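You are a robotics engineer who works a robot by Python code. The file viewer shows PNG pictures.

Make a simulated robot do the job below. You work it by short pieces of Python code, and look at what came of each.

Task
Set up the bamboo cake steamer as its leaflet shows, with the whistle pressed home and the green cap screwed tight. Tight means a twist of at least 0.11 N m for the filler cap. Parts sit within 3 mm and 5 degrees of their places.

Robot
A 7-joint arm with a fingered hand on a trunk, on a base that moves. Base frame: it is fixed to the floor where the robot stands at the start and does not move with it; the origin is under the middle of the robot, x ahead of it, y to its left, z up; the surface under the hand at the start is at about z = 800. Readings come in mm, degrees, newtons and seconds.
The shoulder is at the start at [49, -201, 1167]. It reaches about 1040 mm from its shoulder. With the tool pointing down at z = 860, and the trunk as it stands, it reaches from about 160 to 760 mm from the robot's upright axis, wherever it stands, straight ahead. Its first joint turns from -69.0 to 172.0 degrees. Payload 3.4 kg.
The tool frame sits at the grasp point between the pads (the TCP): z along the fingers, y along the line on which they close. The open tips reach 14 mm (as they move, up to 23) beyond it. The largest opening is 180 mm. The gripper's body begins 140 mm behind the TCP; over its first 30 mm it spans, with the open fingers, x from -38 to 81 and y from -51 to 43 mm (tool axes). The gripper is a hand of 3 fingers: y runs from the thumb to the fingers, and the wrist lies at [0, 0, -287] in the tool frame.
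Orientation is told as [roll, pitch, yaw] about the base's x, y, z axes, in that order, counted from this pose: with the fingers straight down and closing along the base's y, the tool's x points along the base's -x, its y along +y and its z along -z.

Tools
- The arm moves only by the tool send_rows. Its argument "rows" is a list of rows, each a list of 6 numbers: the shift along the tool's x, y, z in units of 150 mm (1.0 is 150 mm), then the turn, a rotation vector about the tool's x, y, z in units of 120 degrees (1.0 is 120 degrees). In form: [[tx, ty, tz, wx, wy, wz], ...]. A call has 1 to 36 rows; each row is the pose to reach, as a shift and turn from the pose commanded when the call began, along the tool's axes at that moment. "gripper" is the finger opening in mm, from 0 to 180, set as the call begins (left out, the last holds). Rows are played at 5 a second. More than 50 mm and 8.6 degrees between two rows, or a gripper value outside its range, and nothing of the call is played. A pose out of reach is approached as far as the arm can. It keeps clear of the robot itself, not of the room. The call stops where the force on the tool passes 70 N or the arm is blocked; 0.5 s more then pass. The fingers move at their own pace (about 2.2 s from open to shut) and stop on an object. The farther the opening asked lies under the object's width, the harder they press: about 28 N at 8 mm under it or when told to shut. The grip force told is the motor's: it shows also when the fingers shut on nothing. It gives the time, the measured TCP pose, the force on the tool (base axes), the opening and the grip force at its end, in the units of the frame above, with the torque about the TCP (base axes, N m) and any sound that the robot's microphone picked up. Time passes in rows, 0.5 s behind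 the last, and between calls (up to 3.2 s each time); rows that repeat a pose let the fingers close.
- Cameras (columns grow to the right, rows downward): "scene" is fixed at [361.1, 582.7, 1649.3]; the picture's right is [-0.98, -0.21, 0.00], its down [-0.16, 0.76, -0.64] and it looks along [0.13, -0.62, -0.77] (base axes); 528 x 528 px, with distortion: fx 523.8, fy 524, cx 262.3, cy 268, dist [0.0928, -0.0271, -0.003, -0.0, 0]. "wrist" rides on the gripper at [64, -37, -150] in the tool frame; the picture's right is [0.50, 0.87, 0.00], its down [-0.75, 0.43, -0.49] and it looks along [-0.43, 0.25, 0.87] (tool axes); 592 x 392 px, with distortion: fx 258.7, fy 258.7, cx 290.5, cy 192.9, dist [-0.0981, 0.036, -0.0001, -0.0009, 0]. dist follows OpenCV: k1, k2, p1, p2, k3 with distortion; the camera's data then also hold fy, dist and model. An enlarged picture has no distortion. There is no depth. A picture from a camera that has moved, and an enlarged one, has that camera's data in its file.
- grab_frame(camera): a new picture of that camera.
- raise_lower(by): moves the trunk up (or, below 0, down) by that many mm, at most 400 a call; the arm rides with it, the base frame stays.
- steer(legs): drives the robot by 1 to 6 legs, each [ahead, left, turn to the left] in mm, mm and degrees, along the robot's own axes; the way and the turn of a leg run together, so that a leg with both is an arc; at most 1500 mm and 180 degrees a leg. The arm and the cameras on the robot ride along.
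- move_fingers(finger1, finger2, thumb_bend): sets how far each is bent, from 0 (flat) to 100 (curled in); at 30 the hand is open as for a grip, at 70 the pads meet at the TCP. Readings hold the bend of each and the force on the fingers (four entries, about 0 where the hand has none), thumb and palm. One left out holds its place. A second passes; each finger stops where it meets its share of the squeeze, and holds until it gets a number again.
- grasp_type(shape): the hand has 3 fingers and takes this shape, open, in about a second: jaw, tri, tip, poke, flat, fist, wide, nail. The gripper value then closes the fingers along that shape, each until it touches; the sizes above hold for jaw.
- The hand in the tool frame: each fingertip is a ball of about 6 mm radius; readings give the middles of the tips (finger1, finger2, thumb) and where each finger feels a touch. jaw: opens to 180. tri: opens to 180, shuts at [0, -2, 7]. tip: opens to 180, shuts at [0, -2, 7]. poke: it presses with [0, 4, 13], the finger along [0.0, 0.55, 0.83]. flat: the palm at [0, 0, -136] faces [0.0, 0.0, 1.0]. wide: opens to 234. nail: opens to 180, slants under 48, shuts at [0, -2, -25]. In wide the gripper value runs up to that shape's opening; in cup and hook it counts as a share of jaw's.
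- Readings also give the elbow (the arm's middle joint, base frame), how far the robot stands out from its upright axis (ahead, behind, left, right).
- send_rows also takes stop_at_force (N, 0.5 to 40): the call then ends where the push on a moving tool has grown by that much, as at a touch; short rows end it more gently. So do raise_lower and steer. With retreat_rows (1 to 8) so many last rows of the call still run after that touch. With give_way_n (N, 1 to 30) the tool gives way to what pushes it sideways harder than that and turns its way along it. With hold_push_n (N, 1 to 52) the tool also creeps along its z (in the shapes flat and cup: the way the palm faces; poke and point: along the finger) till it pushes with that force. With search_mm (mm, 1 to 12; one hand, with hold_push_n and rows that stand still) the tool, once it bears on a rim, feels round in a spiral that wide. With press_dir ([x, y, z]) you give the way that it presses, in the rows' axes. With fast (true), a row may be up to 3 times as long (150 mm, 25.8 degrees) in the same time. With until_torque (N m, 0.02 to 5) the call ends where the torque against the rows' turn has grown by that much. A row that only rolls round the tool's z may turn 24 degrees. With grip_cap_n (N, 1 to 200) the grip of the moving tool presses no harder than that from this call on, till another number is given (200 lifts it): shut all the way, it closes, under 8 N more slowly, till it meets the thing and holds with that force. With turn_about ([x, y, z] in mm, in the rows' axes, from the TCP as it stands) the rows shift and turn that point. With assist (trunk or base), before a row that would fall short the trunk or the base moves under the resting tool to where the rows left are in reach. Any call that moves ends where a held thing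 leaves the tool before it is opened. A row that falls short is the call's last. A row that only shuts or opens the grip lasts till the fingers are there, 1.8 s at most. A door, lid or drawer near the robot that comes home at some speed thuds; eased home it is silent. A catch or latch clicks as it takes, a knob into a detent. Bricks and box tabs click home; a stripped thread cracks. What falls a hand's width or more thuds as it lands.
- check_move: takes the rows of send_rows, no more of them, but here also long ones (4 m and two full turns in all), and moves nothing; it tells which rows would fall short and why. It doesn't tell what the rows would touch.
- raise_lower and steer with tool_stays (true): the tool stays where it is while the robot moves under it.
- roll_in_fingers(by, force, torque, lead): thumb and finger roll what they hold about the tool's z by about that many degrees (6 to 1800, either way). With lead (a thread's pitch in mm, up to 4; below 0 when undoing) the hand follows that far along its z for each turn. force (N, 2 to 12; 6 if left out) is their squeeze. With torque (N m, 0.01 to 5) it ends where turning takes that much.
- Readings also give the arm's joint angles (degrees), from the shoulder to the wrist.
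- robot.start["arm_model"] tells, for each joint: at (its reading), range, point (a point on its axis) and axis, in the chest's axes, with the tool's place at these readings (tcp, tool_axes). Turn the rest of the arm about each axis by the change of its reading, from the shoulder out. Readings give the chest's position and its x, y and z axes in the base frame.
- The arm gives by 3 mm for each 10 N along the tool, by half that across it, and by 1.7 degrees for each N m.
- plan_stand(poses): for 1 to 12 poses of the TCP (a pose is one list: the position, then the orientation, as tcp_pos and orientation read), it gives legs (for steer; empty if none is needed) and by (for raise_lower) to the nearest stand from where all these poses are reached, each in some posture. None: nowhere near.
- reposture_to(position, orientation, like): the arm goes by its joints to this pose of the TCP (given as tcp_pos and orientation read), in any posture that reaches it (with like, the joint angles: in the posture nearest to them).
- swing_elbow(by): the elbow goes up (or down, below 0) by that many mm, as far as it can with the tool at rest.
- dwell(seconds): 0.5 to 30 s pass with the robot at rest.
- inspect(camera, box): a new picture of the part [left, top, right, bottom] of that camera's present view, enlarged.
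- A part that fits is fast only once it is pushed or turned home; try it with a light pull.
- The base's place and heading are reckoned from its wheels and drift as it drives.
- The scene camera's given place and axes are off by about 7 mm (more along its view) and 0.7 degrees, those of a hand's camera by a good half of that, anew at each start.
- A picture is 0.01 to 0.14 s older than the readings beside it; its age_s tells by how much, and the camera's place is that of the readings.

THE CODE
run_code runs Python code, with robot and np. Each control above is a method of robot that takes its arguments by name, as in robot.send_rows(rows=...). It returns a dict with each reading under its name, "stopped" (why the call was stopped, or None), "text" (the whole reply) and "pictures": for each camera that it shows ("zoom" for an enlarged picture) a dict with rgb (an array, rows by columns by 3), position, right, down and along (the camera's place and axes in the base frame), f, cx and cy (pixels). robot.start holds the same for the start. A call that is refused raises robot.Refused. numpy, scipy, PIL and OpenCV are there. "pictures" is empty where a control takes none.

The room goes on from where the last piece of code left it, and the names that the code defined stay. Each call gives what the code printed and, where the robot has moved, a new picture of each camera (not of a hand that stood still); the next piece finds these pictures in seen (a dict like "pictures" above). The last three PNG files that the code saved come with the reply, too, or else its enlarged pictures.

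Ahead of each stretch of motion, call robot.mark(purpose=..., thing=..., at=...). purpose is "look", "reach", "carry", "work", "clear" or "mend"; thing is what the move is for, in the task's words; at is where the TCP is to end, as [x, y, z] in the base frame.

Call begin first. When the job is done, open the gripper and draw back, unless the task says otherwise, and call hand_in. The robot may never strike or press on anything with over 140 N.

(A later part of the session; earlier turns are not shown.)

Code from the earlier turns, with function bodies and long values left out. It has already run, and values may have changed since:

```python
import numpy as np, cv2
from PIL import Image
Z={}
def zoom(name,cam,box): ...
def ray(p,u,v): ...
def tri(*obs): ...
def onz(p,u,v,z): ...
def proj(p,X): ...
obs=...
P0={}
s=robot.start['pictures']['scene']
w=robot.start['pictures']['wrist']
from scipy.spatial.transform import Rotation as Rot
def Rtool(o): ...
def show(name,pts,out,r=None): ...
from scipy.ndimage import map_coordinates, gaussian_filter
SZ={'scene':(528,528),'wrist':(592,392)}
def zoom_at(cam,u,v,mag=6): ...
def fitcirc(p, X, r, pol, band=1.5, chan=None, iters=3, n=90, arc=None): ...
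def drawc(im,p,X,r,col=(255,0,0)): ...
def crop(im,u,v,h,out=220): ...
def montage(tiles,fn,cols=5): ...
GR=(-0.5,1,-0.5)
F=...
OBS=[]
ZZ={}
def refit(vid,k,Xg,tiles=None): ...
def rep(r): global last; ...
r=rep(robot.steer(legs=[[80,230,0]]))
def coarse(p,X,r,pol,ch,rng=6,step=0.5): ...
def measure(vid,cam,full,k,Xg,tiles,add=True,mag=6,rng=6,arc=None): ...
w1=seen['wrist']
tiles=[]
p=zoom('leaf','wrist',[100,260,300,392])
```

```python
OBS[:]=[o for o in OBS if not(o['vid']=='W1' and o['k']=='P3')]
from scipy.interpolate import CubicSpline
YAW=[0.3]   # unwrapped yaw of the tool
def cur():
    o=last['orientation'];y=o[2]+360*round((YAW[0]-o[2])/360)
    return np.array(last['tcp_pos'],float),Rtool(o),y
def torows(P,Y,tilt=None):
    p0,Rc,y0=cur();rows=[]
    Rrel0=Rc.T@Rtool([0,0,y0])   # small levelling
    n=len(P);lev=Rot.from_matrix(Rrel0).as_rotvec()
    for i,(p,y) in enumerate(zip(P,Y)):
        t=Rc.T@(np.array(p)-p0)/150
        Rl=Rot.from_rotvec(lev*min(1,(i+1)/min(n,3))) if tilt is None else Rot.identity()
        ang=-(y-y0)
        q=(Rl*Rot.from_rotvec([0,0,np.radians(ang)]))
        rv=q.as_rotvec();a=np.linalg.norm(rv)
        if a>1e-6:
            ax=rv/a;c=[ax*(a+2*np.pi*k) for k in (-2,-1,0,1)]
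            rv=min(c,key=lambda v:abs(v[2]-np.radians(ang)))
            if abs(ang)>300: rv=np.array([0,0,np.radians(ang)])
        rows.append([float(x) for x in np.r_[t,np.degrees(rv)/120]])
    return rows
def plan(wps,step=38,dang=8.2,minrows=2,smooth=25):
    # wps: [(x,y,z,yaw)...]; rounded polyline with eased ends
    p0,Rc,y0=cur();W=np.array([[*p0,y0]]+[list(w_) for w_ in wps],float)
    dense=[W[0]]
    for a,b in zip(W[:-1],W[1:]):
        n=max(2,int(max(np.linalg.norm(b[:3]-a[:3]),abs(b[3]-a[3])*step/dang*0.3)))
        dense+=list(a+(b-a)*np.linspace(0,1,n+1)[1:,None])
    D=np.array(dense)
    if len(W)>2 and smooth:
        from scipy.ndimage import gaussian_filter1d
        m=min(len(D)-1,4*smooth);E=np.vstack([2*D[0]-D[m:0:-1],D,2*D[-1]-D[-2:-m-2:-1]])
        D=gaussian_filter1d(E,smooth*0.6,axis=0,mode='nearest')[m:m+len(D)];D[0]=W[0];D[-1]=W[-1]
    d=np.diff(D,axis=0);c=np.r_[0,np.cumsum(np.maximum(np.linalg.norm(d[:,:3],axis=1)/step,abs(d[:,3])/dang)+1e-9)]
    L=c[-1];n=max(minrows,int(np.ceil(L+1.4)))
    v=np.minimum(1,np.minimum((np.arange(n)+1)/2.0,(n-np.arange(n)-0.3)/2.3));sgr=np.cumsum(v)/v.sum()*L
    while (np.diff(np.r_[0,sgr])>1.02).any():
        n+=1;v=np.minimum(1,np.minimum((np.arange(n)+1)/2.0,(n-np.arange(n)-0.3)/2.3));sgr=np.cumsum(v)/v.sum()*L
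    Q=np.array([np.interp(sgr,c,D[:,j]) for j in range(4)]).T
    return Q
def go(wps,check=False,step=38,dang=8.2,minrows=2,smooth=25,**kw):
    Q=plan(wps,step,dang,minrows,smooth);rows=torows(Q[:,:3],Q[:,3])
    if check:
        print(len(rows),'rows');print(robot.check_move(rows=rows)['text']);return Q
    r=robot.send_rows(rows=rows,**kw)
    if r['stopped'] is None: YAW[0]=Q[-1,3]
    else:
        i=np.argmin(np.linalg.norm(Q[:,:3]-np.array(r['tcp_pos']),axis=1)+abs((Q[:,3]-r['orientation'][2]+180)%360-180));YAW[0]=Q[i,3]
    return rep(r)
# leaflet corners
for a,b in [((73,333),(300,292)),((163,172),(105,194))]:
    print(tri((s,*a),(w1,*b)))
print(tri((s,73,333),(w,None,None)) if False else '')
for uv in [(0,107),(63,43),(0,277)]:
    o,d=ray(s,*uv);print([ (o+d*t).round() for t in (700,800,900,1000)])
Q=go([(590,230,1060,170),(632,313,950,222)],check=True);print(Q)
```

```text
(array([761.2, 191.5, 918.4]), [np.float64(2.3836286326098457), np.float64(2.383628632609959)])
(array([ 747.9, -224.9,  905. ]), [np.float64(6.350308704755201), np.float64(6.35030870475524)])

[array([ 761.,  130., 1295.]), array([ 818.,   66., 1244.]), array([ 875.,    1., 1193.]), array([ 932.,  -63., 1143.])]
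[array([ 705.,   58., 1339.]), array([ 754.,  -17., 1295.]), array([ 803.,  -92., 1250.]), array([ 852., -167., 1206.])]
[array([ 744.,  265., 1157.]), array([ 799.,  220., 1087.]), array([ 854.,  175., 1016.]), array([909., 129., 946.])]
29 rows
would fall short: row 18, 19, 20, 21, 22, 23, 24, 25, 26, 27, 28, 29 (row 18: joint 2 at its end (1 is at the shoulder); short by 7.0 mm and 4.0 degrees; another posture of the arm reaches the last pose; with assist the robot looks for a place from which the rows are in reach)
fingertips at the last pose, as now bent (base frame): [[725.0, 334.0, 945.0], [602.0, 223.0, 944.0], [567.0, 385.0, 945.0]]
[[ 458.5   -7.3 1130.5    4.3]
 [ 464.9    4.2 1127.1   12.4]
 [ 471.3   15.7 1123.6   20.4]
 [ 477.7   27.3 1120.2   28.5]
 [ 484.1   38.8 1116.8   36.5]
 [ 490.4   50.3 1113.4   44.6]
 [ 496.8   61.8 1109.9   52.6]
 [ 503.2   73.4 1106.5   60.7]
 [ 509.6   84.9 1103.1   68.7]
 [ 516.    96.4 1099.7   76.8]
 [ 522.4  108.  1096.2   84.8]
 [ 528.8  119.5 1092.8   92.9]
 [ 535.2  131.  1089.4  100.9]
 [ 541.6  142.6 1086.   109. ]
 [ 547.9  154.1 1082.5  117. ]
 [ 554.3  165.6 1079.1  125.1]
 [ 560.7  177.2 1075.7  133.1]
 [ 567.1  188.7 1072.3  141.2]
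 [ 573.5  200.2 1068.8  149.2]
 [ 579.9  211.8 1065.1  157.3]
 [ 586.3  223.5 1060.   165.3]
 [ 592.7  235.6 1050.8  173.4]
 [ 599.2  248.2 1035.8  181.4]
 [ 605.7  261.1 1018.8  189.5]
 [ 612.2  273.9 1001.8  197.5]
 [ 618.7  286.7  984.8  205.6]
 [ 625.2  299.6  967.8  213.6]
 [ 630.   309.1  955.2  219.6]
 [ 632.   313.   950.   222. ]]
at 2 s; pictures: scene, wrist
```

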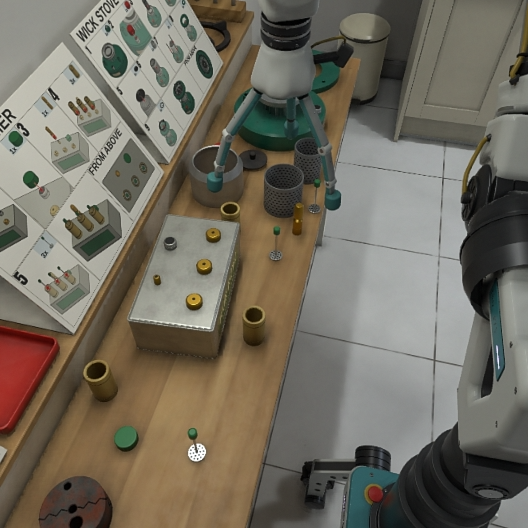

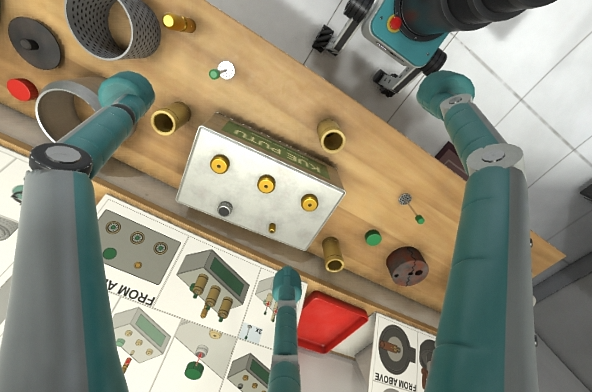

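```python
AM=robot.start['arm_model'];q0=np.array(AM['at']);RNG=np.array(AM['range'])
PT=np.array(AM['point']);AX=np.array(AM['axis']);AX/=np.linalg.norm(AX,axis=1)[:,None]
def fk(q,st=None):
    st=st or last
    R=np.eye(3);t=np.zeros(3);pts=[]
    for i in range(7):
        pts.append(R@PT[i]+t)
        Ri=Rot.from_rotvec(AX[i]*np.radians(q[i]-q0[i])).as_matrix()
        t=t+R@(PT[i]-Ri@PT[i]);R=R@Ri
    p=R@np.array(AM['tcp'])+t;Rt=R@np.array(AM['tool_axes']).T
    C=np.array(st['chest axes']).T;c=np.array(st['chest position'])
    return c+C@p,C@Rt,np.array([c+C@x for x in pts])
from scipy.optimize import least_squares
def ik(p,yaw,qi,wq=0.02,elz=None):
    Rd=Rtool([0,0,yaw])
    def f(q):
        pp,R,pts=fk(q)
        e=[pp-p,np.degrees(Rot.from_matrix(Rd.T@R).as_rotvec())*5,(q-qi)*wq]
        if elz is not None: e.append([(pts[3][2]-elz)*0.3])
        return np.concatenate(e)
    r=least_squares(f,np.clip(qi,RNG[:,0]+.1,RNG[:,1]-.1),bounds=(RNG[:,0],RNG[:,1]))
    pp,R,pts=fk(r.x);return r.x,np.linalg.norm(pp-p),pts[3]
q=np.array(last['joint angles']);print(fk(q)[0],fk(q)[2], last['chest position'],last['chest axes'])
for name,p,yaw in [('cap',[632,313,800],222),('capup',[632,313,950],222),('neck',[662,-25,910],280),('neck2',[662,-25,910],-20),('wh',[445,-211,860],0),('stub',[655,63,990],0),('T3',[700,239,860],0),('A up',[590,-65,1070],0),('C up',[578,94,1070],0),('P1',[417,-290,870],0),('P3',[514,310,870],0)]:
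    for elz in (1150,1250,1350,1430):
        qi=np.array([20,90,0,90,-40,80,117-yaw*0.9]);qq,e,el=ik(np.array(p,float),yaw,qi,elz=elz)
        print(name,elz,qq.round(),round(e,1),el.round())
```

```text
[ 453.1   -8.3 1133.4] [[ 131.   108.9 1166.6]
 [ 131.4   34.  1166.5]
 [ 131.1  -41.7 1253.7]
 [ 161.8 -212.3 1462.4]
 [ 274.3 -176.5 1465.5]
 [ 453.3   -7.1 1420.6]
 [ 453.3   -7.4 1365.6]] [112.8, 229.5, 1167.8] [[0.9952, 0.0058, -0.0978], [-0.0054, 1.0, 0.0043], [0.0979, -0.0037, 0.9952]]
cap 1150 [  94.   13. -100.   77.  -89.   80.  -67.] 0.0 [ 514.  -18. 1150.]
cap 1250 [ 111.    6. -127.   78.  -65.   61.  -72.] 0.0 [ 508.   20. 1250.]
cap 1350 [ 123.   -3. -147.   82.  -40.   46.  -83.] 2.7 [ 485.   75. 1317.]
cap 1430 [ 124.   -3. -147.   84.  -41.   45.  -82.] 8.7 [ 482.   74. 1324.]
capup 1150 [ 92.  12. -73.  77. -97. 105. -68.] 0.0 [ 514.  -13. 1150.]
capup 1250 [109.  13. -99.  78. -76.  87. -69.] 0.0 [ 505.  -20. 1250.]
capup 1350 [ 127.    7. -127.   80.  -51.   68.  -77.] 0.0 [ 471.   13. 1350.]
capup 1430 [-66. 147.  75.  99. -74.  70. -69.] 70.8 [ 457. -148. 1267.]
neck 1150 [  90.   53.  -78.   87.  -94.   98. -156.] 0.0 [ 391. -252. 1150.]
neck 1250 [ -63.  129.   62.   88.  -76.   80. -157.] 0.0 [ 385. -245. 1250.]
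neck 1350 [ -43.  142.   27.   90.  -54.   62. -166.] 0.0 [ 385. -192. 1350.]
neck 1430 [ -38.  147.   17.   92.  -44.   55. -171.] 3.4 [ 381. -166. 1382.]
neck2 1150 [-66. 128.  67.  88. -78.  82. 143.] 1.8 [ 383. -250. 1237.]
neck2 1250 [-63. 129.  62.  88. -76.  80. 143.] 0.0 [ 385. -245. 1250.]
neck2 1350 [-43. 142.  27.  90. -54.  62. 134.] 0.0 [ 385. -192. 1350.]
neck2 1430 [-38. 147.  17.  92. -44.  55. 129.] 3.4 [ 381. -166. 1382.]
wh 1150 [ 113.   98. -108.  115.  -93.   90.  108.] 0.0 [ 117. -352. 1151.]
wh 1250 [ 26. 105. -35. 115. -83.  73. 107.] 0.0 [ 130. -343. 1250.]
wh 1350 [  4. 121. -28. 115. -69.  53. 101.] 0.0 [ 166. -304. 1350.]
wh 1430 [ -8. 139. -33. 118. -46.  34.  84.] 0.0 [ 225. -232. 1430.]
stub 1150 [-66. 136.  79.  88. -77.  92. 133.] 1.9 [ 418. -208. 1256.]
stub 1250 [-66. 137.  79.  87. -77.  92. 133.] 0.1 [ 421. -206. 1256.]
stub 1350 [-46. 143.  47.  89. -59.  75. 127.] 0.0 [ 399. -176. 1350.]
stub 1430 [-39. 147.  36.  91. -51.  69. 122.] 3.8 [ 385. -158. 1385.]
T3 1150 [ 93.  19. -88.  70. -93.  90. 141.] 0.0 [ 506.  -60. 1150.]
T3 1250 [ 111.   15. -120.   71.  -67.   71.  138.] 0.0 [ 501.  -40. 1250.]
T3 1350 [ 124.    6. -147.   75.  -39.   56.  128.] 1.7 [ 482.   15. 1328.]
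T3 1430 [ 125.    6. -147.   77.  -40.   54.  129.] 7.1 [ 478.   13. 1335.]
A up 1150 [-66. 119.  93.  94. -79. 108. 125.] 2.2 [ 333. -288. 1236.]
A up 1250 [-61. 119.  87.  94. -77. 106. 125.] 0.0 [ 331. -286. 1250.]
A up 1350 [-30. 126.  43.  95. -62.  89. 118.] 0.0 [ 293. -265. 1350.]
A up 1430 [-16. 139.  16.  97. -46.  75. 108.] 0.0 [ 271. -211. 1430.]
C up 1150 [-66. 135.  93.  98. -74. 104. 146.] 2.3 [ 413. -213. 1262.]
C up 1250 [-66. 136.  93.  97. -74. 104. 146.] 0.3 [ 415. -210. 1263.]
C up 1350 [-45. 138.  64.  98. -62.  89. 140.] 0.0 [ 376. -201. 1350.]
C up 1430 [-28. 147.  39. 100. -47.  75. 129.] 0.0 [ 336. -160. 1430.]
P1 1150 [105. 105. -99. 108. -92.  91.  94.] 0.0 [  65. -346. 1150.]
P1 1250 [ 50. 109. -58. 108. -81.  74.  92.] 0.0 [  76. -339. 1250.]
P1 1350 [ 18. 122. -44. 109. -65.  55.  86.] 0.0 [ 116. -306. 1350.]
P1 1430 [ -2. 137. -46. 113. -39.  36.  67.] 0.0 [ 188. -243. 1430.]
P3 1150 [ 93.  17. -88. 100. -92.  91. 172.] 2.9 [ 508.  -48. 1149.]
P3 1250 [ 110.   15. -108.  101.  -79.   74.  172.] 0.3 [ 502.  -34. 1251.]
P3 1350 [-66. 147.  68. 114. -79.  62. 167.] 63.8 [ 458. -149. 1263.]
P3 1430 [-66. 147.  68. 114. -79.  62. 167.] 63.9 [ 458. -149. 1263.]
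at 2 s; pictures: none, as the robot has not moved
```

```python
qs=np.array(last['joint angles'])
for tgt,elz in (([590,290,1020],1300),([590,290,1020],1220),([620,305,980],1260)):
    qq,e,el=ik(np.array(tgt,float),222,np.array([110,13,-99,80,-76,90,-69.]),elz=elz);print(tgt,qq.round(),e,el)
    for a in np.linspace(0,1,11):
        pp,R,pts=fk(qs+(qq-qs)*a);print('  ',pp.round(),'tilt',round(np.degrees(np.arccos(-R[2,2]))),'elbow',pts[3].round(),'wrist',pts[5].round())
# whole job in that branch
for name,p,yaw in [('neck',[662,-25,910],280),('wh',[445,-211,860],0),('whup',[445,-211,1000],0),('stub',[655,63,990],0),('A up',[590,-65,1070],0),('C up',[578,94,1070],0),('P1',[417,-290,870],0),('P1up',[417,-290,1000],0),('P2',[476,-130,870],0),('T1',[586,-175,860],0),('T2',[475,78,860],0)]:
    for elz in (1170,1220,1280):
        qi=np.array([105,60,-90,90,-85,85,117-yaw*0.9]);qq,e,el=ik(np.array(p,float),yaw,qi,elz=elz,wq=0.2)
        print(name,elz,qq.round(),round(e,1),el.round())
```

```text
[590, 290, 1020] [117.  18. -99.  86. -69.  89. -65.] 0.0009355482285096237 [ 483.7  -51.  1300. ]
   [ 453.   -8. 1133.] tilt 0 elbow [ 162. -212. 1462.] wrist [ 453.   -7. 1421.]
   [ 466.  -62. 1143.] tilt 11 elbow [ 118. -273. 1401.] wrist [ 438. -111. 1424.]
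   [ 478.  -95. 1129.] tilt 22 elbow [ 102. -318. 1324.] wrist [ 431. -193. 1395.]
   [ 498.  -97. 1102.] tilt 32 elbow [ 118. -344. 1244.] wrist [ 445. -239. 1346.]
   [ 525.  -67. 1073.] tilt 39 elbow [ 162. -351. 1177.] wrist [ 483. -244. 1296.]
   [ 554.   -9. 1053.] tilt 44 elbow [ 229. -338. 1131.] wrist [ 535. -207. 1261.]
   [ 575.   66. 1042.] tilt 44 elbow [ 305. -307. 1114.] wrist [ 588. -133. 1249.]
   [ 584.  146. 1038.] tilt 40 elbow [ 380. -259. 1129.] wrist [ 624.  -33. 1259.]
   [ 583.  216. 1032.] tilt 31 elbow [ 440. -199. 1170.] wrist [ 635.   80. 1280.]
   [ 581.  266. 1025.] tilt 17 elbow [ 476. -128. 1231.] wrist [ 621.  192. 1299.]
code13:6: RuntimeWarning: invalid value encountered in arccos
  pp,R,pts=fk(qs+(qq-qs)*a);print('  ',pp.round(),'tilt',round(np.degrees(np.arccos(-R[2,2]))),'elbow',pts[3].round(),'wrist',pts[5].round())
Traceback (most recent call last):
  File "code13", line 6, in <module>
    pp,R,pts=fk(qs+(qq-qs)*a);print('  ',pp.round(),'tilt',round(np.degrees(np.arccos(-R[2,2]))),'elbow',pts[3].round(),'wrist',pts[5].round())
                                                           ~~~~~^^^^^^^^^^^^^^^^^^^^^^^^^^^^^^^^
ValueError: cannot convert float NaN to integer
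at 2 s; pictures: none, as the robot has not moved
```

```python
for tgt,elz in (([590,290,1020],1240),([620,305,990],1260)):
    qq,e,el=ik(np.array(tgt,float),222,np.array([110,13,-99,80,-76,90,-69.]),elz=elz);print(tgt,qq.round(),e,el)
    for a in np.linspace(0,1,11):
        pp,R,pts=fk(qs+(qq-qs)*a);print('  ',pp.round(),'tilt',np.degrees(np.arccos(np.clip(-R[2,2],-1,1))).round(),'elbow',pts[3].round(),'wrist',pts[5].round())
for name,p,yaw in [('neck',[662,-25,910],280),('wh',[445,-211,860],0),('whup',[445,-211,1000],0),('stub',[655,63,990],0),('A up',[590,-65,1070],0),('C up',[578,94,1070],0),('P1',[417,-290,870],0),('P1up',[417,-290,1000],0),('P2',[476,-130,870],0),('T1',[586,-175,860],0),('T2',[475,78,860],0)]:
    for elz in (1170,1220,1280):
        qi=np.array([105,60,-90,90,-85,85,117-yaw*0.9]);qq,e,el=ik(np.array(p,float),yaw,qi,elz=elz,wq=0.2)
        print(name,elz,qq.round(),round(e,1),el.round())
```

```text
[590, 290, 1020] [106.  17. -84.  85. -80. 100. -62.] 0.0018963771733462944 [ 501.3  -49.2 1240. ]
   [ 453.   -8. 1133.] tilt 0.0 elbow [ 162. -212. 1462.] wrist [ 453.   -7. 1421.]
   [ 465.  -64. 1141.] tilt 10.0 elbow [ 122. -273. 1401.] wrist [ 439. -106. 1424.]
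   [ 475. -100. 1126.] tilt 19.0 elbow [ 108. -317. 1326.] wrist [ 433. -185. 1397.]
   [ 492. -108. 1096.] tilt 27.0 elbow [ 122. -344. 1247.] wrist [ 446. -232. 1351.]
   [ 517.  -86. 1064.] tilt 34.0 elbow [ 163. -351. 1177.] wrist [ 480. -242. 1302.]
   [ 546.  -37. 1037.] tilt 38.0 elbow [ 225. -339. 1126.] wrist [ 529. -212. 1264.]
   [ 571.   32. 1022.] tilt 38.0 elbow [ 298. -308. 1100.] wrist [ 581. -146. 1247.]
   [ 586.  109. 1017.] tilt 35.0 elbow [ 373. -260. 1102.] wrist [ 621.  -52. 1252.]
   [ 591.  184. 1016.] tilt 27.0 elbow [ 437. -199. 1131.] wrist [ 638.   61. 1272.]
   [ 589.  246. 1017.] tilt 15.0 elbow [ 482. -128. 1180.] wrist [ 626.  178. 1294.]
   [ 590.  290. 1020.] tilt 0.0 elbow [ 501.  -49. 1240.] wrist [ 590.  290. 1307.]
[620, 305, 990] [110.  15. -95.  80. -76.  92. -67.] 0.00042639349673755735 [ 500.5  -31.  1260. ]
   [ 453.   -8. 1133.] tilt 0.0 elbow [ 162. -212. 1462.] wrist [ 453.   -7. 1421.]
   [ 470.  -66. 1142.] tilt 11.0 elbow [ 121. -274. 1399.] wrist [ 441. -114. 1423.]
   [ 485. -104. 1125.] tilt 22.0 elbow [ 107. -319. 1321.] wrist [ 437. -198. 1392.]
   [ 507. -111. 1092.] tilt 31.0 elbow [ 124. -345. 1241.] wrist [ 454. -247. 1339.]
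   [ 537.  -84. 1056.] tilt 38.0 elbow [ 168. -350. 1170.] wrist [ 494. -254. 1283.]
   [ 569.  -27. 1027.] tilt 42.0 elbow [ 234. -336. 1121.] wrist [ 549. -218. 1241.]
   [ 595.   51. 1010.] tilt 42.0 elbow [ 310. -301. 1099.] wrist [ 606. -142. 1222.]
   [ 609.  136. 1002.] tilt 38.0 elbow [ 386. -251. 1107.] wrist [ 648.  -39. 1227.]
   [612. 212. 996.] tilt 30.0 elbow [ 448. -186. 1142.] wrist [ 664.   79. 1245.]
   [612. 271. 991.] tilt 17.0 elbow [ 488. -111. 1196.] wrist [ 652.  198. 1266.]
   [620. 305. 990.] tilt 0.0 elbow [ 500.  -31. 1260.] wrist [ 620.  305. 1277.]
neck 1170 [  96.   53.  -87.   87.  -90.   94. -156.] 0.2 [ 389. -254. 1173.]
neck 1220 [ 108.   53. -105.   87.  -82.   86. -156.] 0.2 [ 387. -251. 1217.]
neck 1280 [ 122.   49. -125.   88.  -72.   77. -158.] 0.4 [ 385. -238. 1270.]
wh 1170 [ 95.  97. -92. 114. -91.  87. 108.] 0.4 [ 118. -352. 1166.]
wh 1220 [ 65.  98. -66. 115. -89.  83. 108.] 1.2 [ 117. -351. 1191.]
wh 1280 [ 26. 106. -36. 115. -82.  71. 106.] 2.8 [ 126. -341. 1259.]
whup 1170 [110.  94. -85. 111. -84. 109. 109.] 0.3 [ 139. -352. 1171.]
whup 1220 [ 84.  95. -61. 112. -82. 106. 108.] 0.5 [ 133. -352. 1183.]
whup 1280 [ 36. 107. -24. 112. -73.  91. 105.] 2.3 [ 107. -338. 1268.]
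stub 1170 [ 96.  43. -73.  87. -91. 107. 135.] 0.4 [ 437. -202. 1176.]
stub 1220 [106.  44. -89.  87. -83.  98. 134.] 0.2 [ 428. -207. 1221.]
stub 1280 [ 118.   43. -108.   88.  -73.   89.  132.] 0.1 [ 416. -203. 1275.]
A up 1170 [101.  60. -69.  94. -85. 115. 126.] 2.2 [ 350. -283. 1200.]
A up 1220 [109.  61. -80.  94. -81. 111. 126.] 0.3 [ 342. -285. 1224.]
A up 1280 [ 127.   60. -105.   94.  -74.  102.  123.] 0.2 [ 321. -285. 1274.]
C up 1170 [ 99.  42. -66.  97. -83. 115. 148.] 2.3 [ 439. -198. 1199.]
C up 1220 [105.  43. -74.  97. -80. 111. 147.] 0.4 [ 430. -204. 1225.]
C up 1280 [118.  44. -92.  98. -72. 101. 145.] 0.3 [ 408. -211. 1279.]
P1 1170 [ 94. 105. -91. 108. -90.  88.  94.] 0.4 [  66. -347. 1168.]
P1 1220 [ 71. 106. -73. 108. -86.  82.  93.] 0.1 [  68. -345. 1207.]
P1 1280 [ 45. 110. -56. 109. -79.  72.  92.] 1.0 [  77. -336. 1262.]
P1up 1170 [103. 102. -78. 105. -86. 109.  94.] 0.4 [  87. -350. 1167.]
P1up 1220 [ 76. 104. -57. 105. -81. 102.  94.] 0.3 [  73. -346. 1206.]
P1up 1280 [ 52. 112. -43. 106. -74.  92.  91.] 0.8 [  61. -332. 1267.]
P2 1170 [101.  86. -97. 117. -90.  88. 122.] 0.3 [ 194. -347. 1168.]
P2 1220 [ 129.   84. -127.  117.  -89.   86.  122.] 2.4 [ 199. -346. 1187.]
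P2 1280 [ 146.   79. -147.  117.  -86.   81.  123.] 6.9 [ 212. -340. 1218.]
T1 1170 [ 99.  75. -97.  95. -89.  86. 110.] 0.1 [ 265. -328. 1170.]
T1 1220 [ 120.   73. -123.   95.  -84.   80.  110.] 0.5 [ 269. -325. 1208.]
T1 1280 [ 136.   67. -147.   95.  -76.   71.  108.] 1.3 [ 277. -312. 1256.]
T2 1170 [ 97.  56. -95. 124. -91.  86. 158.] 0.5 [ 376. -264. 1170.]
T2 1220 [ 109.   54. -110.  124.  -88.   79.  158.] 0.5 [ 378. -259. 1216.]
T2 1280 [ 123.   50. -126.  124.  -83.   69.  157.] 0.6 [ 380. -242. 1273.]
at 2 s; pictures: none, as the robot has not moved
```

```python
tgt=[600,295,1025]
qq,e,el=ik(np.array(tgt,float),222,np.array([106,17,-84,85,-80,100,-62.]),elz=1245);print(qq)
robot.mark(purpose='reach',thing='green cap',at=tgt)
r=rep(robot.reposture_to(position=tgt,orientation=[0,0,-138],like=[float(x) for x in qq]));YAW[0]=222
```

```text
[107.   16.4 -84.4  82.7 -80.  100.  -63.9]
Traceback (most recent call last):
  File "code15", line 5, in <module>
    r=rep(robot.reposture_to(position=tgt,orientation=[0,0,-138],like=[float(x) for x in qq]));YAW[0]=222
          ~~~~~~~~~~~~~~~~~~^^^^^^^^^^^^^^^^^^^^^^^^^^^^^^^^^^^^^^^^^^^^^^^^^^^^^^^^^^^^^^^^^
Refused: it found no way there; nothing moved
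at 2 s; pictures: scene, wrist
```

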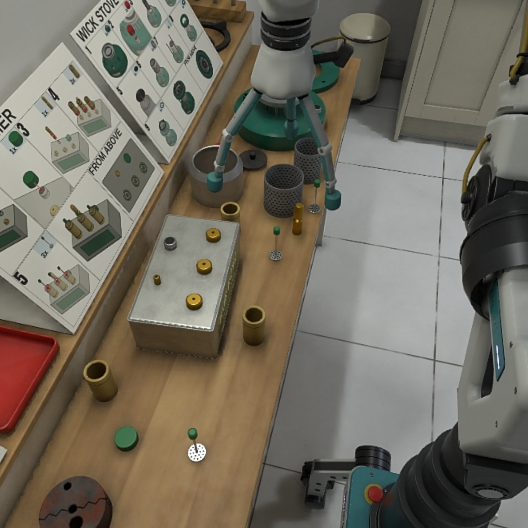

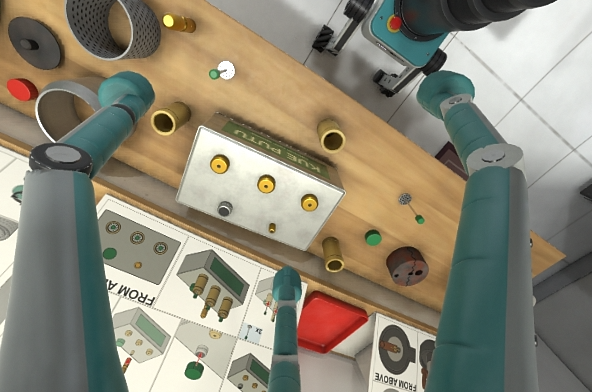

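```python
p_s=fk(qs)[0]
for tgt,yaw in (([600,295,1025],222),([560,200,1040],180),([540,130,1060],140),([520,60,1080],100),([500,0,1080],60)):
  for elz in (1200,1250,1300):
    qq,e,el=ik(np.array(tgt,float),yaw,np.array([106,30,-84,85,-80,100,150-yaw*1.]),elz=elz)
    A_=np.linspace(0,1,21);PP=np.array([fk(qs+(qq-qs)*a)[0] for a in A_]);L=p_s+(np.array(tgt)-p_s)*A_[:,None]
    print(tgt,elz,qq.round(),round(e,1),'dev',np.linalg.norm(PP-L,axis=1).max().round(),'zmin',PP[:,2].min().round(),'xmax',PP[:,0].max().round())
for wp in ([(560,130,1000,140)],[(600,200,960,140)],[(560,60,1000,140),(632,313,950,222)],[(640,100,1000,140),(632,313,900,222)]):
    go(wp,check=True)
```

```text
[600, 295, 1025] 1200 [ 99.  15. -73.  83. -89. 108. -63.] 0.0 dev 217.0 zmin 1003.0 xmax 605.0
[600, 295, 1025] 1250 [108.  16. -86.  83. -79.  99. -64.] 0.0 dev 202.0 zmin 1020.0 xmax 600.0
[600, 295, 1025] 1300 [117.  17. -99.  83. -69.  90. -67.] 0.0 dev 188.0 zmin 1025.0 xmax 600.0
[560, 200, 1040] 1200 [ 99.  29. -71.  98. -84. 110. -19.] 0.0 dev 173.0 zmin 1021.0 xmax 560.0
[560, 200, 1040] 1250 [109.  31. -84.  98. -77. 101. -21.] 0.0 dev 162.0 zmin 1033.0 xmax 560.0
[560, 200, 1040] 1300 [119.  32. -97.  98. -70.  93. -24.] 0.0 dev 152.0 zmin 1039.0 xmax 560.0
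[540, 130, 1060] 1200 [ 99.  39. -67. 104. -81. 114.  18.] 0.0 dev 152.0 zmin 1038.0 xmax 540.0
[540, 130, 1060] 1250 [110.  42. -82. 104. -74. 105.  15.] 0.0 dev 143.0 zmin 1046.0 xmax 540.0
[540, 130, 1060] 1300 [122.  42. -97. 104. -68.  96.  12.] 0.0 dev 135.0 zmin 1054.0 xmax 540.0
[520, 60, 1080] 1200 [102.  50. -67. 108. -77. 115.  52.] 0.7 dev 133.0 zmin 1056.0 xmax 520.0
[520, 60, 1080] 1250 [113.  52. -81. 108. -72. 108.  50.] 0.0 dev 129.0 zmin 1060.0 xmax 520.0
[520, 60, 1080] 1300 [ 128.   52. -100.  108.  -67.   99.   46.] 0.0 dev 123.0 zmin 1065.0 xmax 520.0
[500, 0, 1080] 1200 [103.  60. -68. 111. -75. 115.  85.] 0.7 dev 121.0 zmin 1060.0 xmax 500.0
[500, 0, 1080] 1250 [118.  62. -87. 111. -71. 108.  83.] 0.0 dev 119.0 zmin 1061.0 xmax 500.0
[500, 0, 1080] 1300 [ 137.   61. -110.  111.  -66.   99.   79.] 0.0 dev 114.0 zmin 1062.0 xmax 500.0
19 rows
every row is in reach
fingertips at the last pose, as now bent (base frame): [[592.0, 41.0, 994.0], [465.0, 147.0, 994.0], [621.0, 204.0, 994.0]]
19 rows
would fall short: row 17, 18, 19 (row 17: joint 1, 2 at its end (1 is at the shoulder); short by 4.0 mm and 2.0 degrees; another posture of the arm reaches the last pose; with assist the robot looks for a place from which the rows are in reach)
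fingertips at the last pose, as now bent (base frame): [[632.0, 111.0, 954.0], [505.0, 217.0, 954.0], [661.0, 274.0, 954.0]]
29 rows
would fall short: row 23, 24, 25, 26, 27, 28, 29 (row 23: joint 1, 2 at its end (1 is at the shoulder); short by 7.0 mm and 2.0 degrees; another posture of the arm reaches the last pose; with assist the robot looks for a place from which the rows are in reach)
fingertips at the last pose, as now bent (base frame): [[725.0, 334.0, 945.0], [602.0, 223.0, 944.0], [567.0, 385.0, 945.0]]
29 rows
would fall short: row 21, 22, 23, 24, 25, 26, 27, 28, 29 (row 21: joint 1, 2 at its end (1 is at the shoulder); short by 8.0 mm and 2.0 degrees; another posture of the arm reaches the last pose; with assist the robot looks for a place from which the rows are in reach)
fingertips at the last pose, as now bent (base frame): [[725.0, 334.0, 895.0], [602.0, 223.0, 894.0], [567.0, 385.0, 895.0]]
at 2 s; pictures: scene, wrist
```

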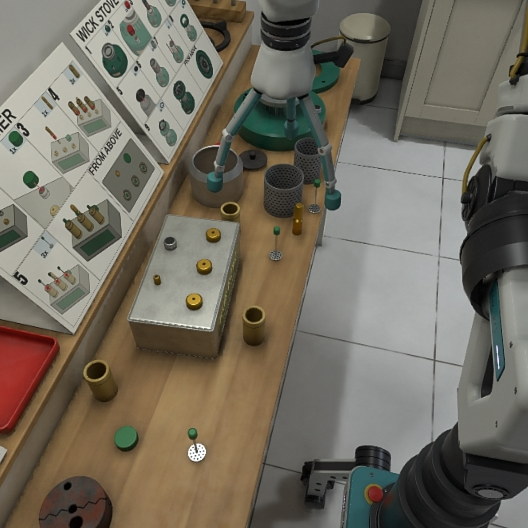

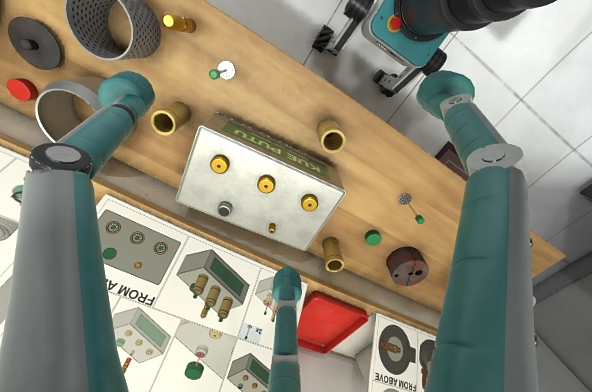

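```python
for tgt,yaw in (([575,235,1030],195),([555,180,1045],170)):
    qq,e,el=ik(np.array(tgt,float),yaw,np.array([112,25,-90,90,-75,95,-35.]),elz=1280);print(qq)
    robot.mark(purpose='reach',thing='green cap',at=tgt)
    try:
        r=rep(robot.reposture_to(position=tgt,orientation=[0,0,(yaw+180)%360-180],like=[float(x) for x in qq]));YAW[0]=yaw;break
    except robot.Refused as ex: print('refused',ex)
```

```text
[114.1  26.2 -92.8  93.2 -73.   94.5 -37.4]
refused it found no way there; nothing moved
[115.4  34.7 -91.4  99.9 -72.1  96.9 -13.5]
refused it found no way there; nothing moved
at 2 s; pictures: scene, wrist
```

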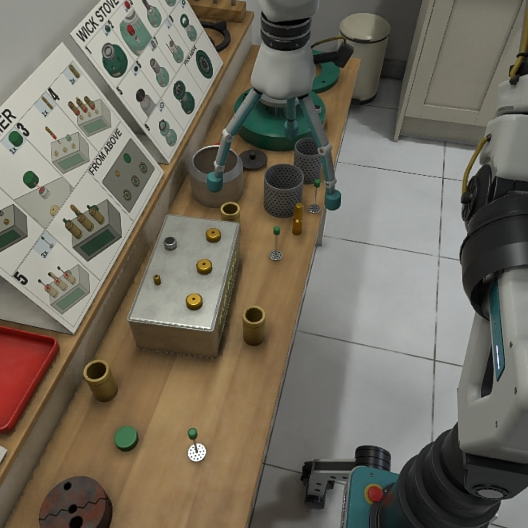

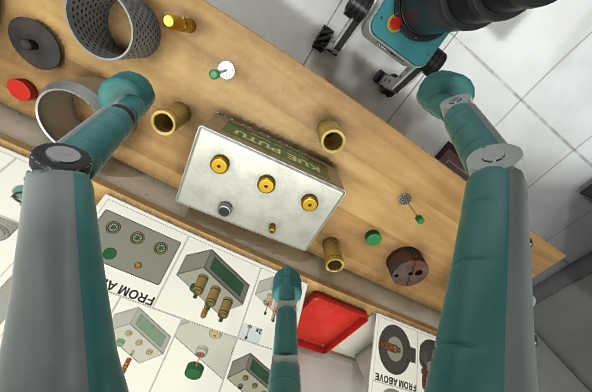

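```python
tipsT=np.array([[98,57,10],[-98,57,10],[0,-114,10.]])
done=False
for tgt,yaw,elz in (([570,260,975],200,1300),([560,230,990],160,1310),([570,260,975],110,1310),([555,180,1080],110,1320),([540,130,1100],80,1330)):
    qq,e,el=ik(np.array(tgt,float),yaw,np.array([118,25,-100,90,-70,90,157.-yaw]),elz=elz)
    A_=np.linspace(0,1,21);FK=[fk(qs+(qq-qs)*a) for a in A_];PP=np.array([f[0] for f in FK]);L=p_s+(np.array(tgt)-p_s)*A_[:,None]
    tz=min((f[0]+tipsT@f[1].T)[:,2].min() for f in FK)
    print(tgt,yaw,qq.round(),'dev',np.linalg.norm(PP-L,axis=1).max().round(),'tips zmin',tz.round())
    if tz<940: continue
    robot.mark(purpose='reach',thing='green cap',at=tgt)
    try:
        r=rep(robot.reposture_to(position=tgt,orientation=[0,0,(yaw+180)%360-180],like=[float(x) for x in qq]));YAW[0]=yaw;done=True;break
    except robot.Refused as ex: print('refused',ex)
```

```text
[570, 260, 975] 200 [ 118.   22. -106.   95.  -70.   82.  -41.] dev 162.0 tips zmin 936.0
[560, 230, 990] 160 [ 121.   27. -106.   99.  -69.   83.   -2.] dev 151.0 tips zmin 952.0
refused it found no way there; nothing moved
[570, 260, 975] 110 [ 120.   22. -108.   95.  -68.   80.   48.] dev 159.0 tips zmin 957.0
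refused it found no way there; nothing moved
[555, 180, 1080] 110 [123.  34. -97.  98. -66.  96.  44.] dev 147.0 tips zmin 1019.0
refused it found no way there; nothing moved
[540, 130, 1100] 80 [ 128.   41. -100.  101.  -64.   97.   70.] dev 134.0 tips zmin 1020.0
refused it found no way there; nothing moved
at 2 s; pictures: scene, wrist
```

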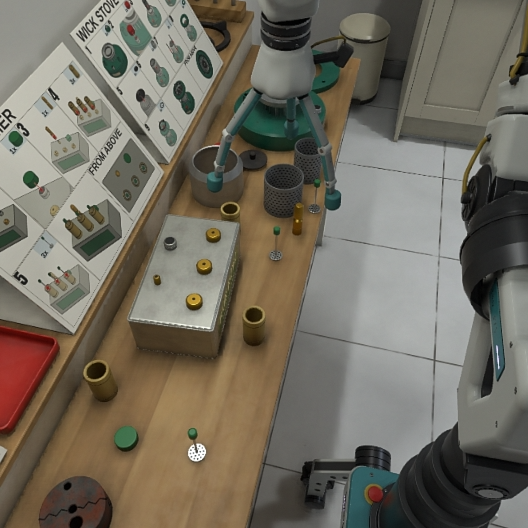

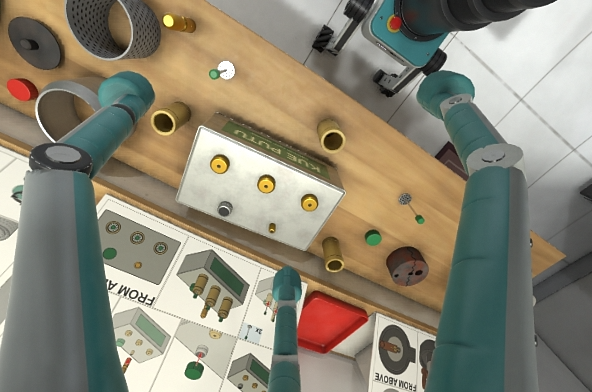

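```python
def standst(dx,dy,dth):
    bx,by,bh=last['robot x, y, heading'];Rz=Rot.from_euler('z',dth,degrees=True).as_matrix();b=np.array([bx,by,0])
    return {'chest position':b+[dx,dy,0]+Rz@(np.array(last['chest position'])-b),'chest axes':(Rz@np.array(last['chest axes']).T).T}
def ikm(p,yaw,st,qi):
    Rd=Rtool([0,0,yaw]);mid=RNG.mean(1)
    lo=RNG[:,0].copy();lo[1]=95
    def f(q):
        pp,R,pts=fk(q,st);m=np.minimum(q-lo,RNG[:,1]-q)[:6]
        return np.concatenate([pp-p,np.degrees(Rot.from_matrix(Rd.T@R).as_rotvec())*5,np.exp(-m/10)*2,(q-qi)*0.002])
    r=least_squares(f,np.clip(qi,lo+.1,RNG[:,1]-.1),bounds=(lo-[0,0,0,0,0,0,200],RNG[:,1]+[0,0,0,0,0,0,200]));q=r.x
    return q,np.linalg.norm(fk(q,st)[0]-p),np.minimum(q-lo,RNG[:,1]-q)[:6].min()
JOB=[('cap',[632,313,815],222),('capup',[632,313,960],222),('neck',[662,-25,915],280),('wh',[445,-211,860],0),('stub',[655,63,990],0),('T3',[700,239,860],0),('A up',[590,-65,1070],0),('C up',[578,94,1070],0),('P1',[417,-290,870],0),('P1up',[417,-290,1020],0),('P3',[514,310,870],0),('P3up',[530,250,1060],0),('T2',[475,78,860],0)]
for cand in ((0,0,25),(0,0,35),(0,80,25),(0,100,15),(-30,50,35),(0,160,20)):
    st_=standst(*cand);out=[]
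    for name,p,yaw in JOB:
        q,e,m=ikm(np.array(p,float),yaw,st_,np.array([-10,130,20,100,-60,70,130.-yaw+cand[2]]));out.append(f'{name}:{m:.0f}/{e:.0f}/j7 {q[6]:.0f}')
    print(cand,' '.join(out))
```

```text
(0, 0, 25) cap:4/0/j7 -59 capup:9/0/j7 -61 neck:26/0/j7 -162 wh:10/0/j7 98 stub:26/0/j7 131 T3:12/0/j7 147 A up:25/0/j7 117 C up:26/0/j7 141 P1:4/0/j7 82 P1up:6/0/j7 83 P3:7/0/j7 183 P3up:19/0/j7 169 T2:6/0/j7 159
(0, 0, 35) cap:15/0/j7 -56 capup:21/0/j7 -58 neck:26/0/j7 -162 wh:0/9/j7 47 stub:26/0/j7 130 T3:25/0/j7 149 A up:19/0/j7 116 C up:26/0/j7 141 P1:8/0/j7 -46 P1up:0/23/j7 80 P3:18/0/j7 186 P3up:23/0/j7 169 T2:2/0/j7 157
(0, 80, 25) cap:13/0/j7 -64 capup:19/0/j7 -66 neck:26/0/j7 -174 wh:9/0/j7 83 stub:26/0/j7 119 T3:21/0/j7 140 A up:23/0/j7 104 C up:26/0/j7 129 P1:6/0/j7 48 P1up:7/0/j7 70 P3:18/0/j7 177 P3up:24/0/j7 158 T2:8/0/j7 141
(0, 100, 15) cap:5/0/j7 -69 capup:10/0/j7 -70 neck:26/0/j7 -176 wh:22/0/j7 84 stub:26/0/j7 118 T3:11/0/j7 136 A up:26/0/j7 102 C up:26/0/j7 126 P1:19/0/j7 71 P1up:17/0/j7 70 P3:10/0/j7 171 P3up:22/0/j7 156 T2:12/0/j7 138
(-30, 50, 35) cap:20/0/j7 -65 capup:26/0/j7 -66 neck:26/0/j7 -172 wh:2/0/j7 34 stub:26/0/j7 121 T3:26/0/j7 140 A up:19/0/j7 107 C up:25/0/j7 131 P1:12/0/j7 -37 P1up:0/0/j7 72 P3:20/0/j7 177 P3up:25/0/j7 157 T2:8/0/j7 143
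(0, 160, 20) cap:17/0/j7 -73 capup:23/0/j7 -75 neck:26/0/j7 -187 wh:16/0/j7 72 stub:26/0/j7 108 T3:23/0/j7 131 A up:24/0/j7 92 C up:26/0/j7 117 P1:16/0/j7 57 P1up:14/0/j7 59 P3:17/0/j7 166 P3up:24/0/j7 145 T2:14/0/j7 125
at 2 s; pictures: none, as the robot has not moved
```

```python
robot.mark(purpose='reach',thing='green cap',at=[511,258,1132])
r=rep(robot.steer(legs=[[22,145,17]]));YAW[0]=17
```

```text
stopped None; clock 4.4; tcp_pos [509.8, 253.1, 1132.2]; orientation [0.1, 0.0, 17.1]; contact_force [0.2, 0.2, 0.7]; moment [-0.01, 0.01, 0.01]; finger_gap 180.3; gripper_force 0.1; finger forces [0.0, 0.0, 0.0, 0.0, 0.0, 0.0]; fingertips [[83.1, 47.9, 6.9], [-83.1, 48.8, 7.2], [0.1, -95.7, 6.2]]; joint angles [5.8, 139.1, 14.1, 116.2, -40.3, 79.4, 117.5]; elbow [287.8, -23.0, 1463.6]; robot x, y, heading [80.3, 380.4, 17.1];
at 4 s; pictures: scene, wrist
```

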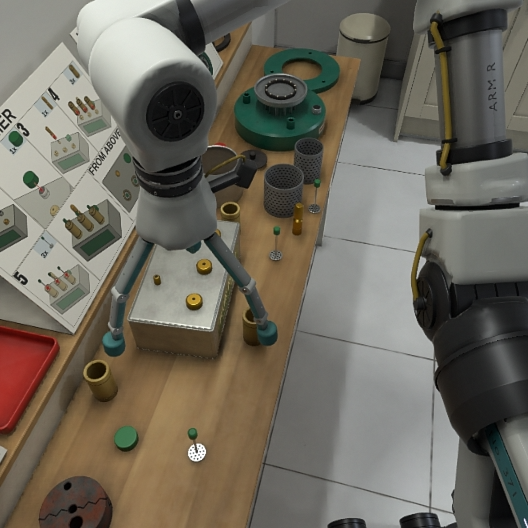

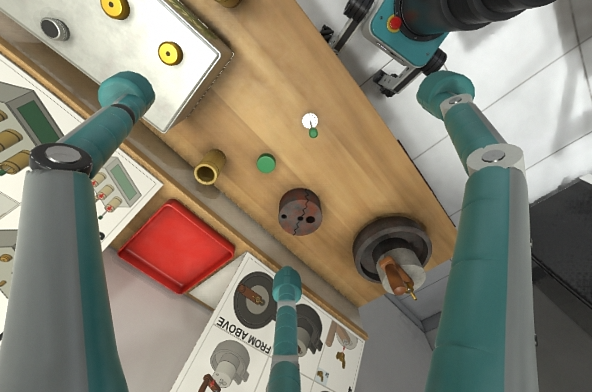

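```python
def est(vid,k,z=None):
    o=[o for o in OBS if o['vid']==vid and o['k']==k][0];return onz(o['p'],o['u'],o['v'],z or P0[k][2])
w2=seen['wrist'];tiles=[]
P0['P3']=np.array([519,303,888.])
for k in ('B','C','neck','T3','cap','P3'):
    Xg=est('W1',k) if k!='P3' else onz(w2,313,133,888)
    measure('W2','wrist',w2,k,Xg,tiles,rng=9)
montage(tiles,'W2.png',3)
Q=go([(632,313,960,222)],check=True)
```

```text
W2 B [579.6  11.4 915.1] r 2.98 sg 0.04
W2 C [574.1  91.7 915.7] r 2.95 sg 0.06
W2 neck [659.2 -29.1 915.2] r 9.46 sg 0.08
W2 T3 [696.2 238.  877.4] r 15.16 sg 0.09
W2 cap [627.8 311.5 819.2] r 17.82 sg 0.09
W2 P3 [511.6 308.8 888. ] r 4.44 sg 0.08
27 rows
every row is in reach
fingertips at the last pose, as now bent (base frame): [[725.0, 333.0, 954.0], [602.0, 222.0, 954.0], [567.0, 385.0, 954.0]]
at 4 s; pictures: scene, wrist, W2.png
```

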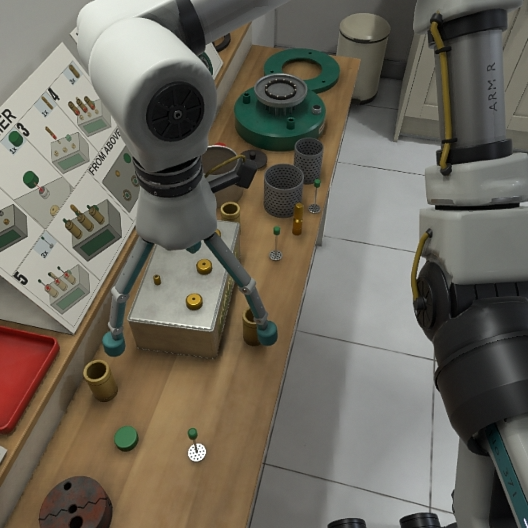

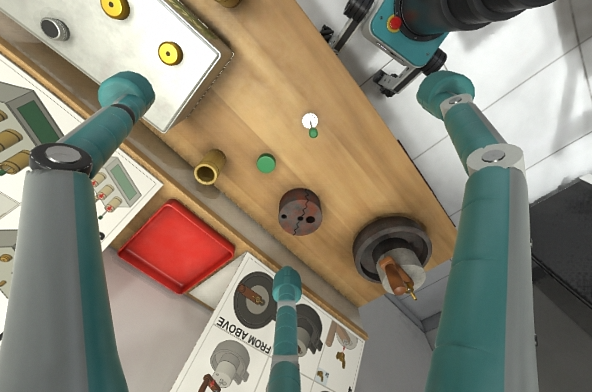

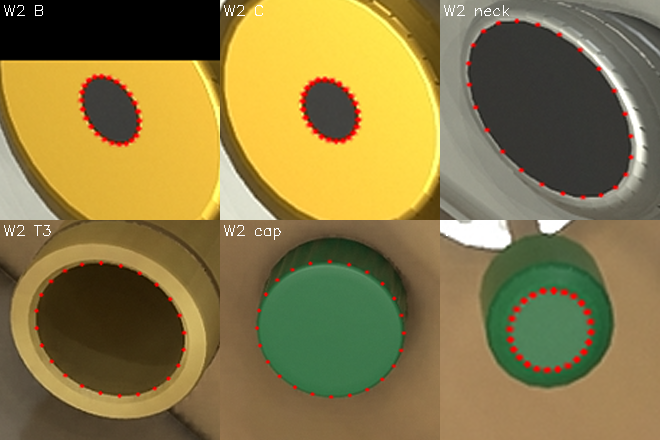

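```python
robot.mark(purpose='reach',thing='green cap',at=[633,313,950])
r=go([(633,313,950,222)],gripper=62)
```

```text
stopped None; clock 11.0; tcp_pos [631.9, 314.0, 951.5]; orientation [0.0, -0.4, -138.1]; contact_force [-0.5, 0.4, -0.8]; moment [-0.03, -0.01, 0.04]; finger_gap 60.8; gripper_force 0.0; finger forces [0.0, 0.1, 0.0, 0.0, 0.0, 0.0]; fingertips [[31.5, 18.4, 7.4], [-32.5, 18.6, 7.6], [-0.4, -36.8, 6.8]]; joint angles [-44.2, 131.2, 46.0, 103.2, -67.3, 74.6, -73.7]; elbow [479.4, 5.7, 1326.5]; robot x, y, heading [80.3, 380.4, 17.1]; 
  >> ["joints allow a turn about the tool's z of: [260.0, -100.0]"]
at 11 s; pictures: scene, wrist
```

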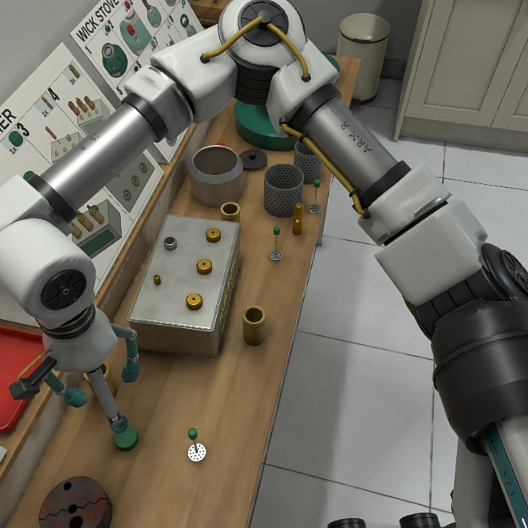

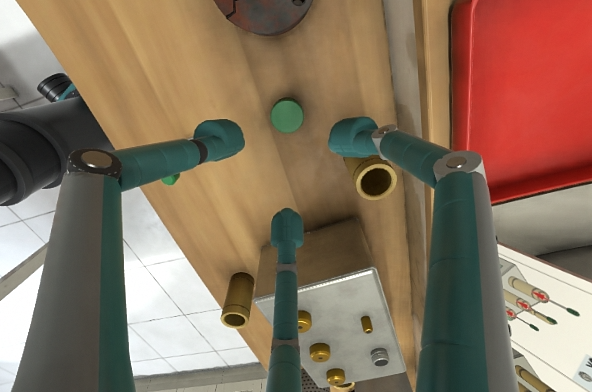

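```python
w3=seen['wrist'];tiles=[]
for k,uv in {'cap':(287,116),'T3':(376,182),'T2':(235,320),'neck':(380,361),'B':(321,357),'A':(335,380),'stub':(368,330)}.items():
    measure('W3','wrist',w3,k,onz(w3,*uv,P0[k][2]),tiles,rng=8)
montage(tiles,'W3.png',4)
```

```text
W3 cap [631.3 323.  819.2] r 17.77 sg 0.06
W3 T3 [699.3 249.9 877.4] r 15.09 sg 0.03
W3 T2 [473.9  87.  874.9] r 15.03 sg 0.26
W3 neck [659.7 -18.1 915.2] r 9.38 sg 0.14
W3 B [581.4  24.  915.1] r 2.92 sg 0.09
W3 A [586.5 -55.4 914.8] r 2.89 sg 0.13
W3 stub [653.9  75.7 920.3] r 3.21 sg 0.38
at 11 s; pictures: W3.png
```

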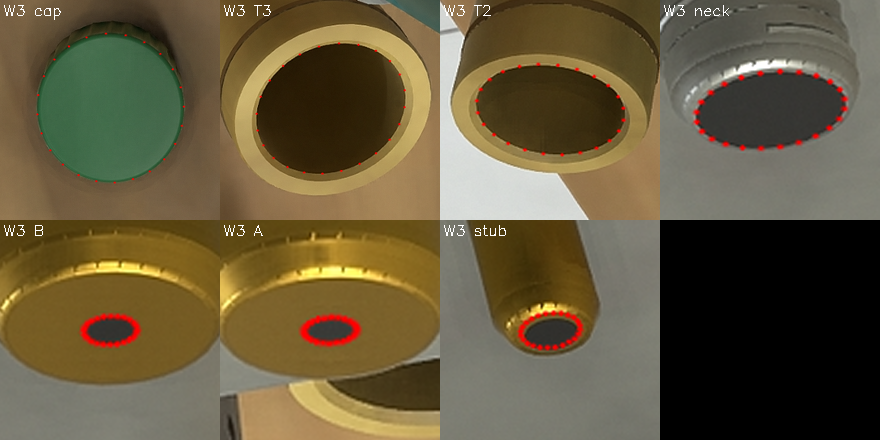

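```python
F['stub']=(2.9,1,(1,0,-1),1.0)
for vid in ('S','W0','W1','W3'): refit(vid,'stub',est(vid,'stub'))
def corr(p,d,drift=None,pe=None):
    # d: camera-frame offset (3 mm, 3 deg)
    M=np.array([p['right'],p['down'],p['along']]).T;U_,_,Vt=np.linalg.svd(M);M=U_@Vt
    pos=p['position']+M@d[:3];M=M@Rot.from_rotvec(np.radians(d[3:6])).as_matrix()
    if pe is not None: pos=pos+pe[:3];M=Rot.from_rotvec(np.radians(pe[3:])).as_matrix()@M
    if drift is not None:
        Rz=Rot.from_euler('z',drift[2],degrees=True).as_matrix();c=np.array([80,200,0.])
        pos=c+Rz@(pos-c)+[drift[0],drift[1],0];M=Rz@M
    q=dict(p);q.update(position=pos,right=M[:,0],down=M[:,1],along=M[:,2]);return q
SIG={'cap':1.5,'wh':1.3,'P1':1.3,'stub':1.2}
EXTRA=[]
def ba(verbose=True):
    global DW,DS,PX,PE,DR
    ks=sorted({o['k'] for o in OBS});vs=sorted({o['vid'] for o in OBS if o['cam']=='wrist'})
    def un(x):
        dw,ds=x[:6],x[6:12];dr={'W0':x[12:15],'W1':x[15:18]};i=18
        pe={v:x[i+6*j:i+6*j+6] for j,v in enumerate(vs)};i+=6*len(vs)
        X={k:x[i+3*j:i+3*j+3] for j,k in enumerate(ks)};return dw,ds,dr,pe,X
    def f(x,det=False):
        dw,ds,dr,pe,X=un(x);R_=[];cache={}
        for o in OBS:
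            if o['vid'] not in cache:
                cache[o['vid']]=corr(o['p'],ds) if o['cam']=='scene' else corr(o['p'],dw,dr.get(o['vid']),pe[o['vid']])
            c=cache[o['vid']];Y=X[o['k']]-c['position'];z=Y@c['along'];p=o['p']
            e=np.array([(Y@c['right'])-(o['u']-p['cx'])/p['f']*z,(Y@c['down'])-(o['v']-p['cy'])/p['f']*z])
            R_.append(e/(0.15*SIG.get(o['k'],1)))
            if det and np.abs(e).max()>0.3: print('  res',o['vid'],o['k'],e.round(2).tolist())
        R_+= [dw[:3]/3,dw[3:]/0.4,ds[:3]/7,ds[3:]/0.7]+[d/np.array([6,6,0.6]) for d in dr.values()]+[e/np.array([.3,.3,.3,.07,.07,.07]) for e in pe.values()]
        R_.append(np.array([X['A'][2]-X['B'][2],X['C'][2]-X['B'][2],X['T1'][2]-X['T2'][2],X['T3'][2]-X['T2'][2],X['P1'][2]-X['P2'][2],X['P3'][2]-X['P2'][2]])/0.25)
        for g in EXTRA: R_.append(np.atleast_1d(g(dw,ds,X)))
        return np.concatenate(R_)
    x0=np.r_[np.zeros(18+6*len(vs)),np.concatenate([P0[k] for k in ks])]
    r=least_squares(f,x0,loss='soft_l1',f_scale=2.0)
    DW,DS,DR,PE,PX=un(r.x);C=np.linalg.inv(r.jac.T@r.jac);sd=un(np.sqrt(np.diag(C)))
    if verbose:
        f(r.x,True);print('cost',r.cost,'n',len(r.fun),len(r.x))
        print('wrist',DW.round(2).tolist(),sd[0].round(2).tolist());print('scene',DS.round(2).tolist());print('drift',DR)
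        for v in vs: print(v,PE[v].round(2).tolist())
        for k in ks: print(k,PX[k],sd[4][k].round(2).tolist())
ba()
```

```text
S stub [666.8  54.6 920.3] 2.876793010444881 0.09238091446301233
W0 stub [650.7  56.4 920.3] 2.7893136009469575 0.1993001728653414
W1 stub [651.7  64.2 920.3] 2.8768785756643593 0.1270148499141317
W3 stub [653.9  75.  920.3] 2.8801940256094234 0.080445785458923
cost 8.321855991944972 n 146 81
wrist [2.3, 2.44, 2.12, -0.26, -0.05, -0.12] [0.8, 1.66, 2.74, 0.06, 0.15, 0.25]
scene [8.18, 8.2, -14.97, -0.11, 0.13, -0.57]
drift {'W0': array([-1.2,  2.7,  0. ]), 'W1': array([-1.5, -1. , -0.1])}
W0 [-0.0, 0.01, -0.12, 0.03, 0.02, 0.0]
W1 [-0.0, -0.0, 0.11, -0.05, -0.02, 0.0]
W2 [0.01, 0.0, -0.05, 0.03, 0.0, -0.01]
W3 [0.01, -0.03, 0.04, -0.0, 0.01, 0.01]
A [587.3 -63.6 914.7] [1.71, 1.01, 3.34]
B [581.9  16.5 914.7] [1.32, 0.8, 3.33]
C [576.5  96.5 914.7] [0.93, 0.6, 3.33]
P1 [ 415.2 -287.2  888.2] [2.87, 1.82, 3.37]
P2 [ 473.7 -127.4  888.1] [2.05, 1.29, 3.36]
P3 [513.6 313.7 888.1] [0.45, 0.52, 3.37]
T1 [ 583.5 -173.3  874.1] [2.26, 1.3, 3.38]
T2 [473.3  79.5 874.2] [1.05, 0.84, 3.37]
T3 [700.5 243.6 874.2] [0.58, 0.73, 3.37]
cap [631.4 317.6 816.4] [0.53, 0.53, 3.45]
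neck [661.  -23.5 915.6] [1.54, 1.0, 3.33]
stub [654.9  66.6 918.6] [1.11, 0.8, 3.32]
wh [ 442.  -208.3  883.2] [2.47, 1.56, 3.38]
at 11 s; pictures: none, as the robot has not moved
```

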